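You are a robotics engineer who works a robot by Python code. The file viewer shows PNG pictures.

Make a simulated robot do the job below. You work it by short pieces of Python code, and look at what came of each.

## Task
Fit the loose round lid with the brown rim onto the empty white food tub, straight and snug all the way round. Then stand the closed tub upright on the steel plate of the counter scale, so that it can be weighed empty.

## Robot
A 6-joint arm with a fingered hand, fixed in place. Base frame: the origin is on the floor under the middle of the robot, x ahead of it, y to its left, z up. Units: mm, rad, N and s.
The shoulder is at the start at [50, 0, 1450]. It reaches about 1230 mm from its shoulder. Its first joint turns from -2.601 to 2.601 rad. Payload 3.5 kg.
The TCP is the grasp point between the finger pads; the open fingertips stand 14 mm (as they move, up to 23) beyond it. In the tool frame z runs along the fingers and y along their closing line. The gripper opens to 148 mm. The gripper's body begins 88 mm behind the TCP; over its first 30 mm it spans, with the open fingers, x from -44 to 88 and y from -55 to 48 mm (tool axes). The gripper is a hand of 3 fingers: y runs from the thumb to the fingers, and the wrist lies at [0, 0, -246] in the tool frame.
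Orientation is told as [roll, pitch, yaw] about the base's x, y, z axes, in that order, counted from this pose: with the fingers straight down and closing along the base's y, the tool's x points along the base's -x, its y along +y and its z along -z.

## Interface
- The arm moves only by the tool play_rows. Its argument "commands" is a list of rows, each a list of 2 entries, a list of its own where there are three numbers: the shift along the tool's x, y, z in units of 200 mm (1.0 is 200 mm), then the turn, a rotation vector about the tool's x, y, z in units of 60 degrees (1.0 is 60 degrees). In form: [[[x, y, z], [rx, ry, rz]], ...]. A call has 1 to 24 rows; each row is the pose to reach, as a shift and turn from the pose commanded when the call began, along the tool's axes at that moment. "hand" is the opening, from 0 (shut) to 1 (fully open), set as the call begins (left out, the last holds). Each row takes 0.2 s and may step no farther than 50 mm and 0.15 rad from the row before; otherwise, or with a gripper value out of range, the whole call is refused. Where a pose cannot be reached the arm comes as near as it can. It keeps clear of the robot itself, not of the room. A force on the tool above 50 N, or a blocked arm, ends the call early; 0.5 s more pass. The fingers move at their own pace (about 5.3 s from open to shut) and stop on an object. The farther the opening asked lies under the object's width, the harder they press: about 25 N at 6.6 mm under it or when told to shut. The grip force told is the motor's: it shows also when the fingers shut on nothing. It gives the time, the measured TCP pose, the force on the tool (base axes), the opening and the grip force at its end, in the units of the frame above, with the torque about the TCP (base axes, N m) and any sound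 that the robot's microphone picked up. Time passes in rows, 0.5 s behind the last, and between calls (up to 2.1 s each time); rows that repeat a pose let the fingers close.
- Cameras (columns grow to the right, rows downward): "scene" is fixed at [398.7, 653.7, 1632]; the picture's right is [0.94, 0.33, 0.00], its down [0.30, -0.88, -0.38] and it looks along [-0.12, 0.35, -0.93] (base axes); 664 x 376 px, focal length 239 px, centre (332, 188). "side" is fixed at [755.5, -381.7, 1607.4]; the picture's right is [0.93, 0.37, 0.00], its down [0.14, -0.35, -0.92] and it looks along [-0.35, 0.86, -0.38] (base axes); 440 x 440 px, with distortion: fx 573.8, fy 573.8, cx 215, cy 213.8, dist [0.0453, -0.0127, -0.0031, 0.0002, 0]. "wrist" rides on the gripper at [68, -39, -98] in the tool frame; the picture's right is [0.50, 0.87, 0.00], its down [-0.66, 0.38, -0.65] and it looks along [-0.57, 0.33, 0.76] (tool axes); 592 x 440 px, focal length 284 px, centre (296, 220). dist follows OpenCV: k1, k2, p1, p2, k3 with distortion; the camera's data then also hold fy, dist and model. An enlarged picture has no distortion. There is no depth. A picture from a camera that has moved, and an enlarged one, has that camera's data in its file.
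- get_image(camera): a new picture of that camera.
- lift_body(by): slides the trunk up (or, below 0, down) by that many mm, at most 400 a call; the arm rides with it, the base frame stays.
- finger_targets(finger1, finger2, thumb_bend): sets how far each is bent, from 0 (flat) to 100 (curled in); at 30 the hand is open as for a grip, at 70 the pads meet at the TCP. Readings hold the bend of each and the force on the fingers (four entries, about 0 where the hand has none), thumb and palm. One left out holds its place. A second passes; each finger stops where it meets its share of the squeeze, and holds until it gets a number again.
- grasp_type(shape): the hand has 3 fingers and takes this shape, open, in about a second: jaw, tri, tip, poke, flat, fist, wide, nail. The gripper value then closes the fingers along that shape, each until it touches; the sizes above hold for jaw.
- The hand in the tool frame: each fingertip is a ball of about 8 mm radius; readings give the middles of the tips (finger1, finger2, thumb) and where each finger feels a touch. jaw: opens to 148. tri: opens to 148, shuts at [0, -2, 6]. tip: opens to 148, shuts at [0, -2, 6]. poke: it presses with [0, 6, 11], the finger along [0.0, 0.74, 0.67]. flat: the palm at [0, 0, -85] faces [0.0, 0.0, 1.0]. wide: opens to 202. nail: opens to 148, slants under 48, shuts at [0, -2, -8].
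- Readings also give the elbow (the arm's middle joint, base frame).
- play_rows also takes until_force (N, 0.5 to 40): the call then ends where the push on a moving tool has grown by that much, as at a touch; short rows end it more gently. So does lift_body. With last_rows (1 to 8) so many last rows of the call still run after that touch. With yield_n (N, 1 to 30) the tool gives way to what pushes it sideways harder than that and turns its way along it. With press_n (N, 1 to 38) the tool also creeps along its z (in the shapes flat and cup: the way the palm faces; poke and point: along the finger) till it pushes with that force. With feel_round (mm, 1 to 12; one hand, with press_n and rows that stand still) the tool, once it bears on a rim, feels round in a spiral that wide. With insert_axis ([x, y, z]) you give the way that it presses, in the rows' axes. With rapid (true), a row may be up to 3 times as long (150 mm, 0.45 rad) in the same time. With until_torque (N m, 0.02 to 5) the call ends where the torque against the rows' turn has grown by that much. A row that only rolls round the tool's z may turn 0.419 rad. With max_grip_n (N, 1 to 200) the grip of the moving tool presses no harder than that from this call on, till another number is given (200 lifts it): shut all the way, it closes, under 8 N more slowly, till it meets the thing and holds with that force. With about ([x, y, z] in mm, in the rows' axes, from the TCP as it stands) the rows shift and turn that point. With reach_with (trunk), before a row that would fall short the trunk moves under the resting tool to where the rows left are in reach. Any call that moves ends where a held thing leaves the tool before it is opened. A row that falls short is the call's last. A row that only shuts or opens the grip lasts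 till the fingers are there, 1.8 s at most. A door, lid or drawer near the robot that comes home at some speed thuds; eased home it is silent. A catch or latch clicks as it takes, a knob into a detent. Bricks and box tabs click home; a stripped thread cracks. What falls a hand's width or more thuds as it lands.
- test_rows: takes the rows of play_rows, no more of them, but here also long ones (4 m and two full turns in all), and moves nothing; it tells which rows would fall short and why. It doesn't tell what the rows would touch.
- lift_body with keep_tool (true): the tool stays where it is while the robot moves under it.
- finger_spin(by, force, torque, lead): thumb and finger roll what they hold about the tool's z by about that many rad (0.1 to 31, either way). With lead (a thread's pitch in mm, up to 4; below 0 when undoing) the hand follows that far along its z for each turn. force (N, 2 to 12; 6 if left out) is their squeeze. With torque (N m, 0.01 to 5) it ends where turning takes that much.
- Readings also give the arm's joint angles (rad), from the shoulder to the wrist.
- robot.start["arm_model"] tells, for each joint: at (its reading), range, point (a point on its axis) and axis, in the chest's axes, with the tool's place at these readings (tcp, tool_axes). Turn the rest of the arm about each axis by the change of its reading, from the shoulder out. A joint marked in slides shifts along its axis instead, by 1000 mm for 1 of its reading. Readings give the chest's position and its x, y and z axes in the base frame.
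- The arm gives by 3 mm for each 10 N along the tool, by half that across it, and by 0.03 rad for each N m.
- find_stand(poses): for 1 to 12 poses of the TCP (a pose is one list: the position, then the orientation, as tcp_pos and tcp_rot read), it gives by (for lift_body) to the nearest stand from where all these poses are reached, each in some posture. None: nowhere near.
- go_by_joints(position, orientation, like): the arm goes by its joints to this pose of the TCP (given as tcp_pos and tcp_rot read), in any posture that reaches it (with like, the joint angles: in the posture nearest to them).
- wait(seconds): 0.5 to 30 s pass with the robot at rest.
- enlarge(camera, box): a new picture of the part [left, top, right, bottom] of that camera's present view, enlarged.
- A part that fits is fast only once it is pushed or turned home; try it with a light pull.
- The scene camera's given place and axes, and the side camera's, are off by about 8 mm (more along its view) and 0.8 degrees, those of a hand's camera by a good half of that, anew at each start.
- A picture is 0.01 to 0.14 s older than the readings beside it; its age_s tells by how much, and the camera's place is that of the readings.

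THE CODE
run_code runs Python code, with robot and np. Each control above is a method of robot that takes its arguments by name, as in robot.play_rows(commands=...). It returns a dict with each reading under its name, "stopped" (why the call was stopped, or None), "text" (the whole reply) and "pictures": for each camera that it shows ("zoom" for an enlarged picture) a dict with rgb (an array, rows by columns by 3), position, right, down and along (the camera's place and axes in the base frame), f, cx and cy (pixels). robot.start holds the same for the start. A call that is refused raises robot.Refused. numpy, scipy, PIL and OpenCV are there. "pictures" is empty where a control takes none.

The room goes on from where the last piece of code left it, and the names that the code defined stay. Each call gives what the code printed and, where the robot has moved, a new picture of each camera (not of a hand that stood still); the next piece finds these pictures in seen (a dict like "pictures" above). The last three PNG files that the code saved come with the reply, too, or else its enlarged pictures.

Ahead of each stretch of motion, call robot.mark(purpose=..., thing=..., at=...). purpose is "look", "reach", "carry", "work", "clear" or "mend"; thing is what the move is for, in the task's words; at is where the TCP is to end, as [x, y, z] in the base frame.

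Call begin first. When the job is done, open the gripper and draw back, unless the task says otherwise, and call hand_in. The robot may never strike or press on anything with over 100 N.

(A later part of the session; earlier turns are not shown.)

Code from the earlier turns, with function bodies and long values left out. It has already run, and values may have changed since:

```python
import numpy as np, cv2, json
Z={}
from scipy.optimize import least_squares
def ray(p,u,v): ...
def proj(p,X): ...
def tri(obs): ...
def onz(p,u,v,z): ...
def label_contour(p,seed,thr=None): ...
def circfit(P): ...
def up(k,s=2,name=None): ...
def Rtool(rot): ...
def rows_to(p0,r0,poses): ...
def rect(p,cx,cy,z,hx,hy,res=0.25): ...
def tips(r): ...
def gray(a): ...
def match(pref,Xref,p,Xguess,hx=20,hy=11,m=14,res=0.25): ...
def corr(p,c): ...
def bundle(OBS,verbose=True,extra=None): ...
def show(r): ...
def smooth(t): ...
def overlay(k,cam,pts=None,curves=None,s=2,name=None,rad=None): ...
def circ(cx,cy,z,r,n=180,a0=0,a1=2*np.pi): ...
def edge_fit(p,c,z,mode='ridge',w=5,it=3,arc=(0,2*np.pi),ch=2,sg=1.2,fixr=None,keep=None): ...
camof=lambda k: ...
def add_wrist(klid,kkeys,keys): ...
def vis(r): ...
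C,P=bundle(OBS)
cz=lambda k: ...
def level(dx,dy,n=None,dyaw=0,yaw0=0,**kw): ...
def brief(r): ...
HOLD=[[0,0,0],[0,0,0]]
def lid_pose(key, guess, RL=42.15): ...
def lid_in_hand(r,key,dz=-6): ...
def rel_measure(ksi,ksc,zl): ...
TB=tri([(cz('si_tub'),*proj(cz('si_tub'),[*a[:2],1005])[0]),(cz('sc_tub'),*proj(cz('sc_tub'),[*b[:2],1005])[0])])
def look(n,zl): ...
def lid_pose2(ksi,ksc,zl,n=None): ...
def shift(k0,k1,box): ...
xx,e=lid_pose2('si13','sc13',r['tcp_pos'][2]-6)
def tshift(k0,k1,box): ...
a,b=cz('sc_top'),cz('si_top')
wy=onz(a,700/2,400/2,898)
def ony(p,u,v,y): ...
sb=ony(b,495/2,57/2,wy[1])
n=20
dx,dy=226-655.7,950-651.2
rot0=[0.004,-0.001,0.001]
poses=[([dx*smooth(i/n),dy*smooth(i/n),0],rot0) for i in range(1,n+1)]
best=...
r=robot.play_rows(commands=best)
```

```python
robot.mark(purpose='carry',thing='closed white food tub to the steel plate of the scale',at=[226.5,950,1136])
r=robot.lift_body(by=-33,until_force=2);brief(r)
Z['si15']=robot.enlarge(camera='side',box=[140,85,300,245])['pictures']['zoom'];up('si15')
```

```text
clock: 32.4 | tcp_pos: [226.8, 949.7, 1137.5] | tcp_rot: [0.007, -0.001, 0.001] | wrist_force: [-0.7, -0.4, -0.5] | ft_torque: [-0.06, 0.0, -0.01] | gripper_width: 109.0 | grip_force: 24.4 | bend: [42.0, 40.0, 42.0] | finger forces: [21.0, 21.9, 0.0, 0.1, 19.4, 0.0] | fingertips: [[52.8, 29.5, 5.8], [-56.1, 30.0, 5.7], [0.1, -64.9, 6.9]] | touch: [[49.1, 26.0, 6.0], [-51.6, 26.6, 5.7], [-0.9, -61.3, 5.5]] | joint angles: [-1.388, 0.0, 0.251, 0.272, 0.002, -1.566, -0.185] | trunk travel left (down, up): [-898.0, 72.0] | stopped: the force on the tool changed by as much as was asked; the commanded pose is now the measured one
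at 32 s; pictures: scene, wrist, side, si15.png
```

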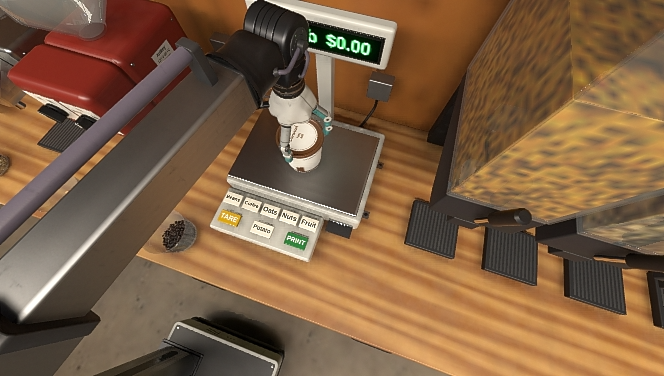

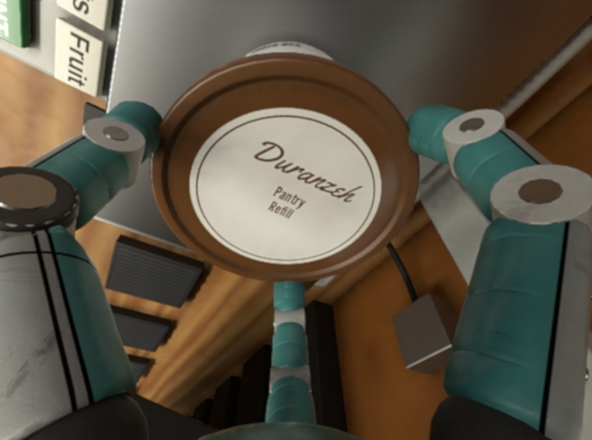

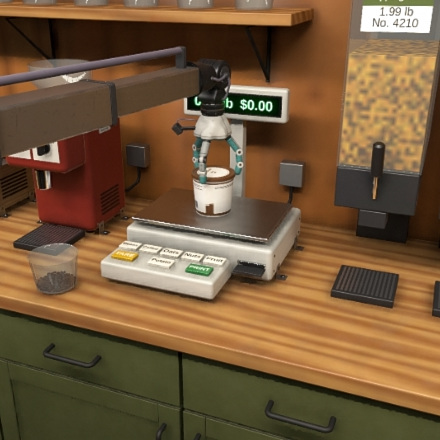

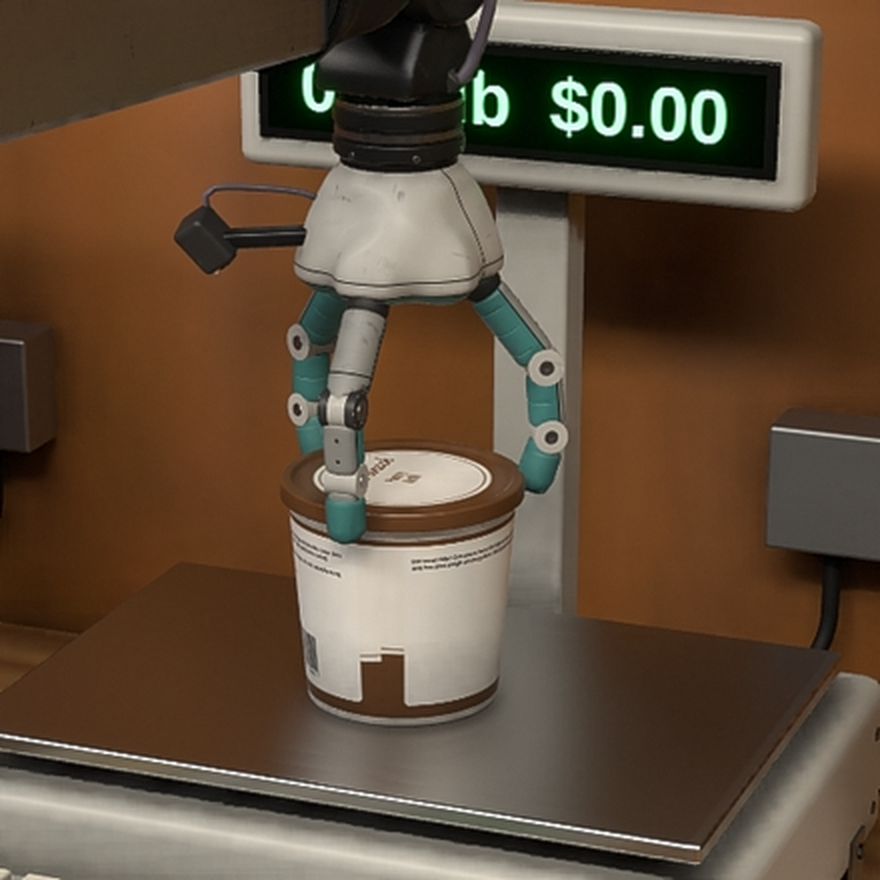

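```python
Z['si15z']=robot.enlarge(camera='side',box=[176,155,250,229])['pictures']['zoom']
Z['sc15z']=robot.enlarge(camera='scene',box=[265,110,340,180])['pictures']['zoom']
# base circle of the tub: height at which its outline fits under the known centre
b0=[(z,edge_fit(cz('si_tub'),[659.9,654.6,46.5],z,'fall',w=8,arc=(np.radians(200),np.radians(350)))[0].round(1)) for z in (894,896,898)];print(b0)
b1=[(z,edge_fit(cz('si15z'),[228,951,46.5],z,'fall',w=8,arc=(np.radians(215),np.radians(365)))[0].round(1),edge_fit(cz('sc15z'),[228,951,46.5],z,'fall',w=6,arc=(np.radians(235),np.radians(365)))[0].round(1)) for z in (1018,1020,1022,1024)]
for q in b1: print(q)
gap=min(b1,key=lambda q:abs((q[1][1]-q[1][2])-(q[2][1]-q[2][2])))[0]-1019.3;print('gap',gap)
if gap<3.5:
    robot.mark(purpose='clear',thing='closed white food tub',at=[190,760,1185])
    r=robot.play_rows(commands=[HOLD],hand=1.0);brief(r)
    if r['gripper_width']>135:
        r=robot.lift_body(by=42);brief(r)
        cand=r['tcp_rot'];n=8
        rows=rows_to([0,0,0],cand,[([-37*smooth(i/n),-200*smooth(i/n),0],cand) for i in range(1,n+1)])
        t=robot.test_rows(commands=rows)['text'];print(t)
        if t.startswith('every'): r=robot.play_rows(commands=rows);brief(r)
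Z['si16']=robot.enlarge(camera='side',box=[140,75,310,245])['pictures']['zoom'];up('si16')
Z['si16z']=robot.enlarge(camera='side',box=[176,155,250,229])['pictures']['zoom'];up('si16z')
Z['sc16z']=robot.enlarge(camera='scene',box=[265,110,340,180])['pictures']['zoom'];up('sc16z')
```

```text
[(894, array([659.5, 661.4,  46.6])), (896, array([659.8, 658.5,  46.5])), (898, array([660.1, 655.6,  46.4]))]
(1018, array([230. , 944.6,  47. ]), array([224.5, 955. ,  47.3]))
(1020, array([224.1, 958.6,  46.6]), array([225. , 954.1,  47.2]))
(1022, array([225.9, 954.1,  46.4]), array([225.6, 953.1,  47.1]))
(1024, array([227.8, 949.5,  46.3]), array([228.4, 948.1,  42.5]))
gap 2.7000000000000455
clock: 34.2 | tcp_pos: [226.7, 949.9, 1137.4] | tcp_rot: [0.005, -0.001, 0.001] | wrist_force: [-0.4, 0.5, -0.4] | mean force: [0.07, -0.1, 0.12] | ft_torque: [0.04, -0.01, 0.04] | gripper_width: 148.1 | grip_force: 0.1 | bend: [29.0, 30.0, 30.0] | finger forces: [0.0, 0.0, 0.0, 0.1, 0.0, 0.1] | fingertips: [[71.2, 41.1, 5.9], [-70.8, 41.3, 6.2], [0.0, -81.9, 6.4]] | joint angles: [-1.388, 0.0, 0.251, 0.274, 0.0, -1.567, -0.185] | trunk travel left (down, up): [-898.0, 72.0]

clock: 35.3 | tcp_pos: [226.3, 950.0, 1178.2] | tcp_rot: [0.005, -0.001, 0.001] | wrist_force: [-0.1, 0.6, -0.2] | ft_torque: [0.0, -0.02, 0.01] | gripper_width: 148.2 | grip_force: 0.1 | bend: [29.0, 30.0, 30.0] | finger forces: [0.0, 0.0, 0.0, 0.1, 0.0, 0.0] | fingertips: [[71.2, 41.1, 5.9], [-70.8, 41.3, 6.2], [0.0, -81.9, 6.4]] | joint angles: [-1.388, 0.0, 0.251, 0.272, 0.0, -1.567, -0.185] | trunk travel left (down, up): [-940.0, 30.0]

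every row is in reach
fingertips at the last pose, as now bent (base frame): [[118.0, 790.0, 1173.0], [260.0, 791.0, 1173.0], [189.0, 667.0, 1173.0]]
clock: 37.2 | tcp_pos: [188.6, 749.7, 1178.7] | tcp_rot: [0.007, -0.001, 0.001] | wrist_force: [0.2, -0.3, 0.1] | ft_torque: [0.04, -0.04, 0.01] | gripper_width: 148.2 | grip_force: 0.1 | bend: [29.0, 30.0, 30.0] | finger forces: [0.0, 0.0, 0.1, 0.1, 0.0, 0.0] | fingertips: [[71.2, 41.1, 5.9], [-70.8, 41.3, 6.2], [0.0, -81.9, 6.4]] | joint angles: [-1.388, 0.0, 0.15, 0.171, 0.0, -1.566, -0.185] | trunk travel left (down, up): [-940.0, 30.0]
at 37 s; pictures: scene, wrist, side, si16.png, si16z.png, sc16z.png
```

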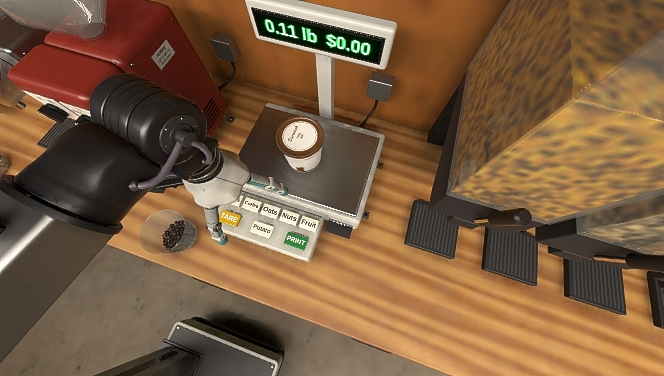

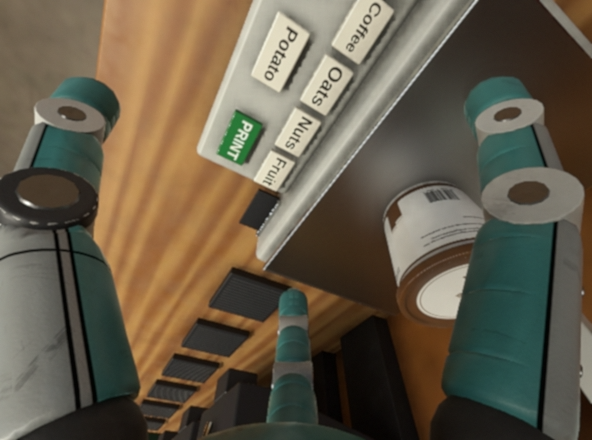

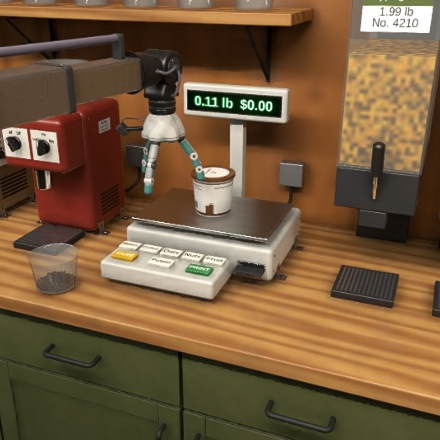

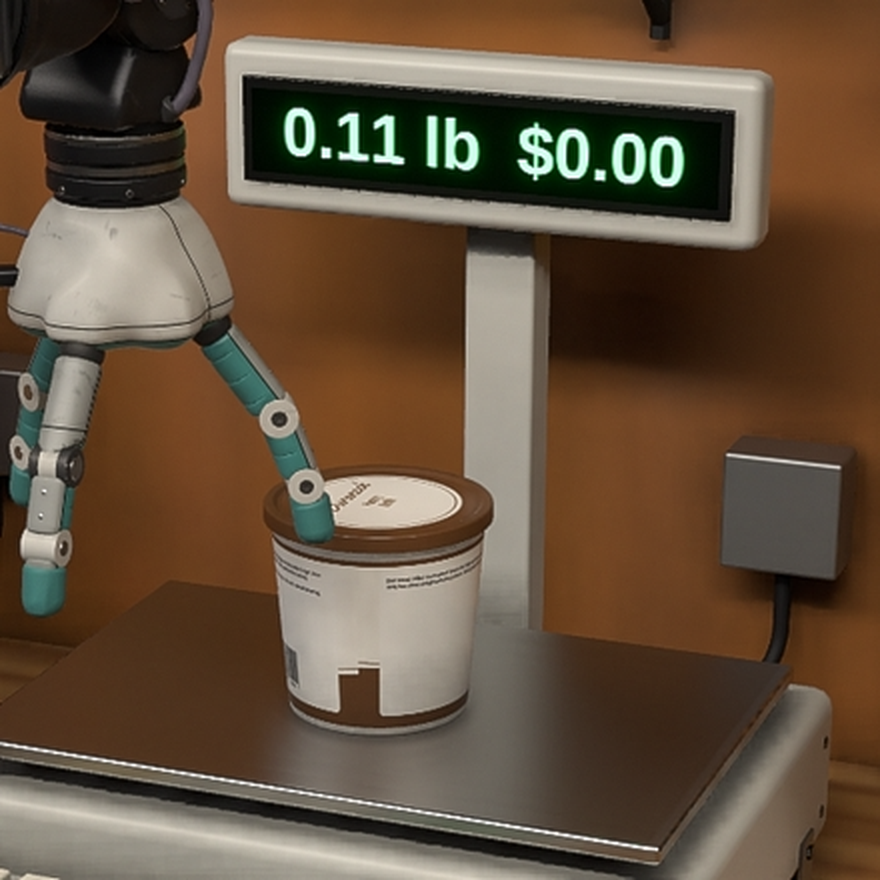

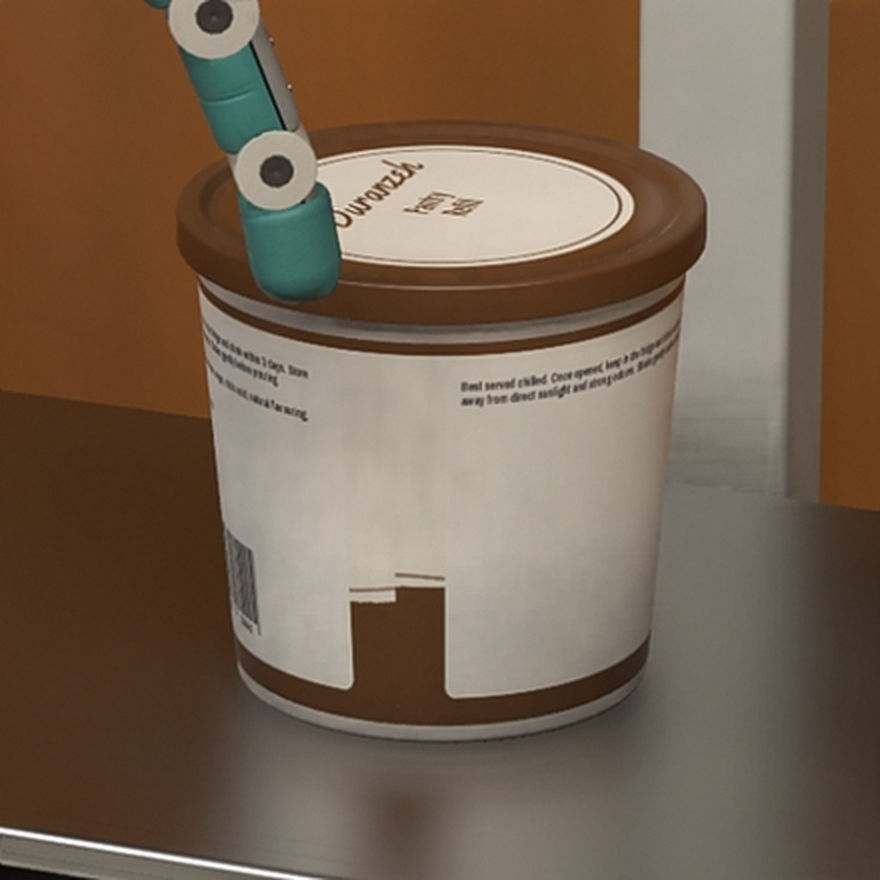

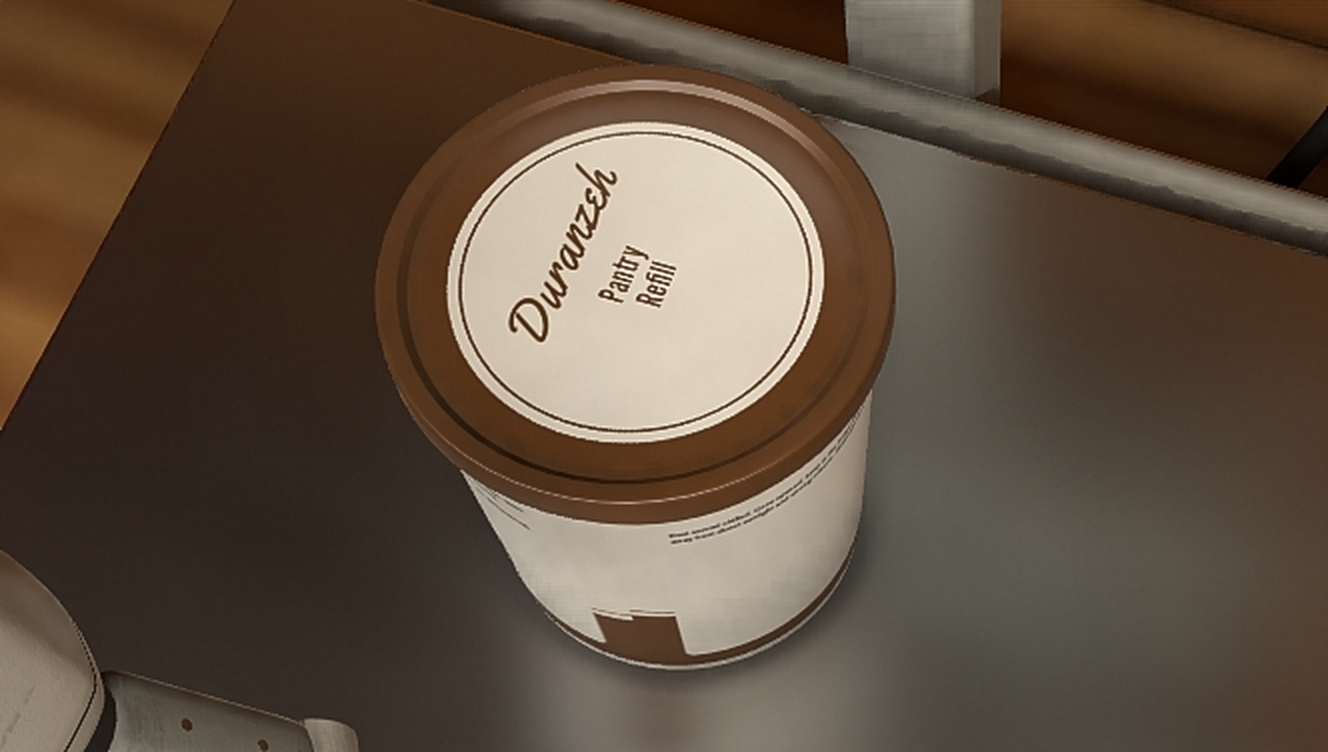

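```python
g=tri([(cz('si16z'),222,103),(cz('sc16z'),318,141)])[0];print(g)
qa=edge_fit(cz('si16z'),[*g[:2],42.4],g[2],'fall',w=8,sg=1.5,keep=lambda q:q[:,0]>176)[2];qb=edge_fit(cz('sc16z'),[*g[:2],42.4],g[2],'fall',w=9,sg=1.5)[2]
S=[(cz(k)['position'],np.array([ray(cz(k),u,v)[1] for u,v in q])) for k,q in (('si16z',qa),('sc16z',qb))]
def f(x):
    nn=np.array([x[3],x[4],1.]);return np.concatenate([np.linalg.norm(o+D*(((x[:3]-o)@nn)/(D@nn))[:,None]-x[:3],axis=1)-x[5] for o,D in S])
so=least_squares(f,[*g,0,0,42.4],loss='cauchy',f_scale=.15,x_scale=[1,1,1,.02,.02,1]);print(so.x.round(3),'tilt deg',np.degrees(np.hypot(*so.x[3:5])).round(2))
print('since release: tub',tshift('si15z','si16z',(165,275,235,360)),'lid',tshift('si15z','si16z',(215,85,330,150)))
```

```text
[ 227.1  951.  1131.1]
[ 225.814  951.948 1131.071   -0.001   -0.003   42.617] tilt deg 0.16
since release: tub (array([-0.48,  0.62]), 0.998) lid (array([-0.06,  0.74]), 0.997)
at 37 s; pictures: none, as the robot has not moved
```

Request:
hand_in()

```text
Handed in.
```

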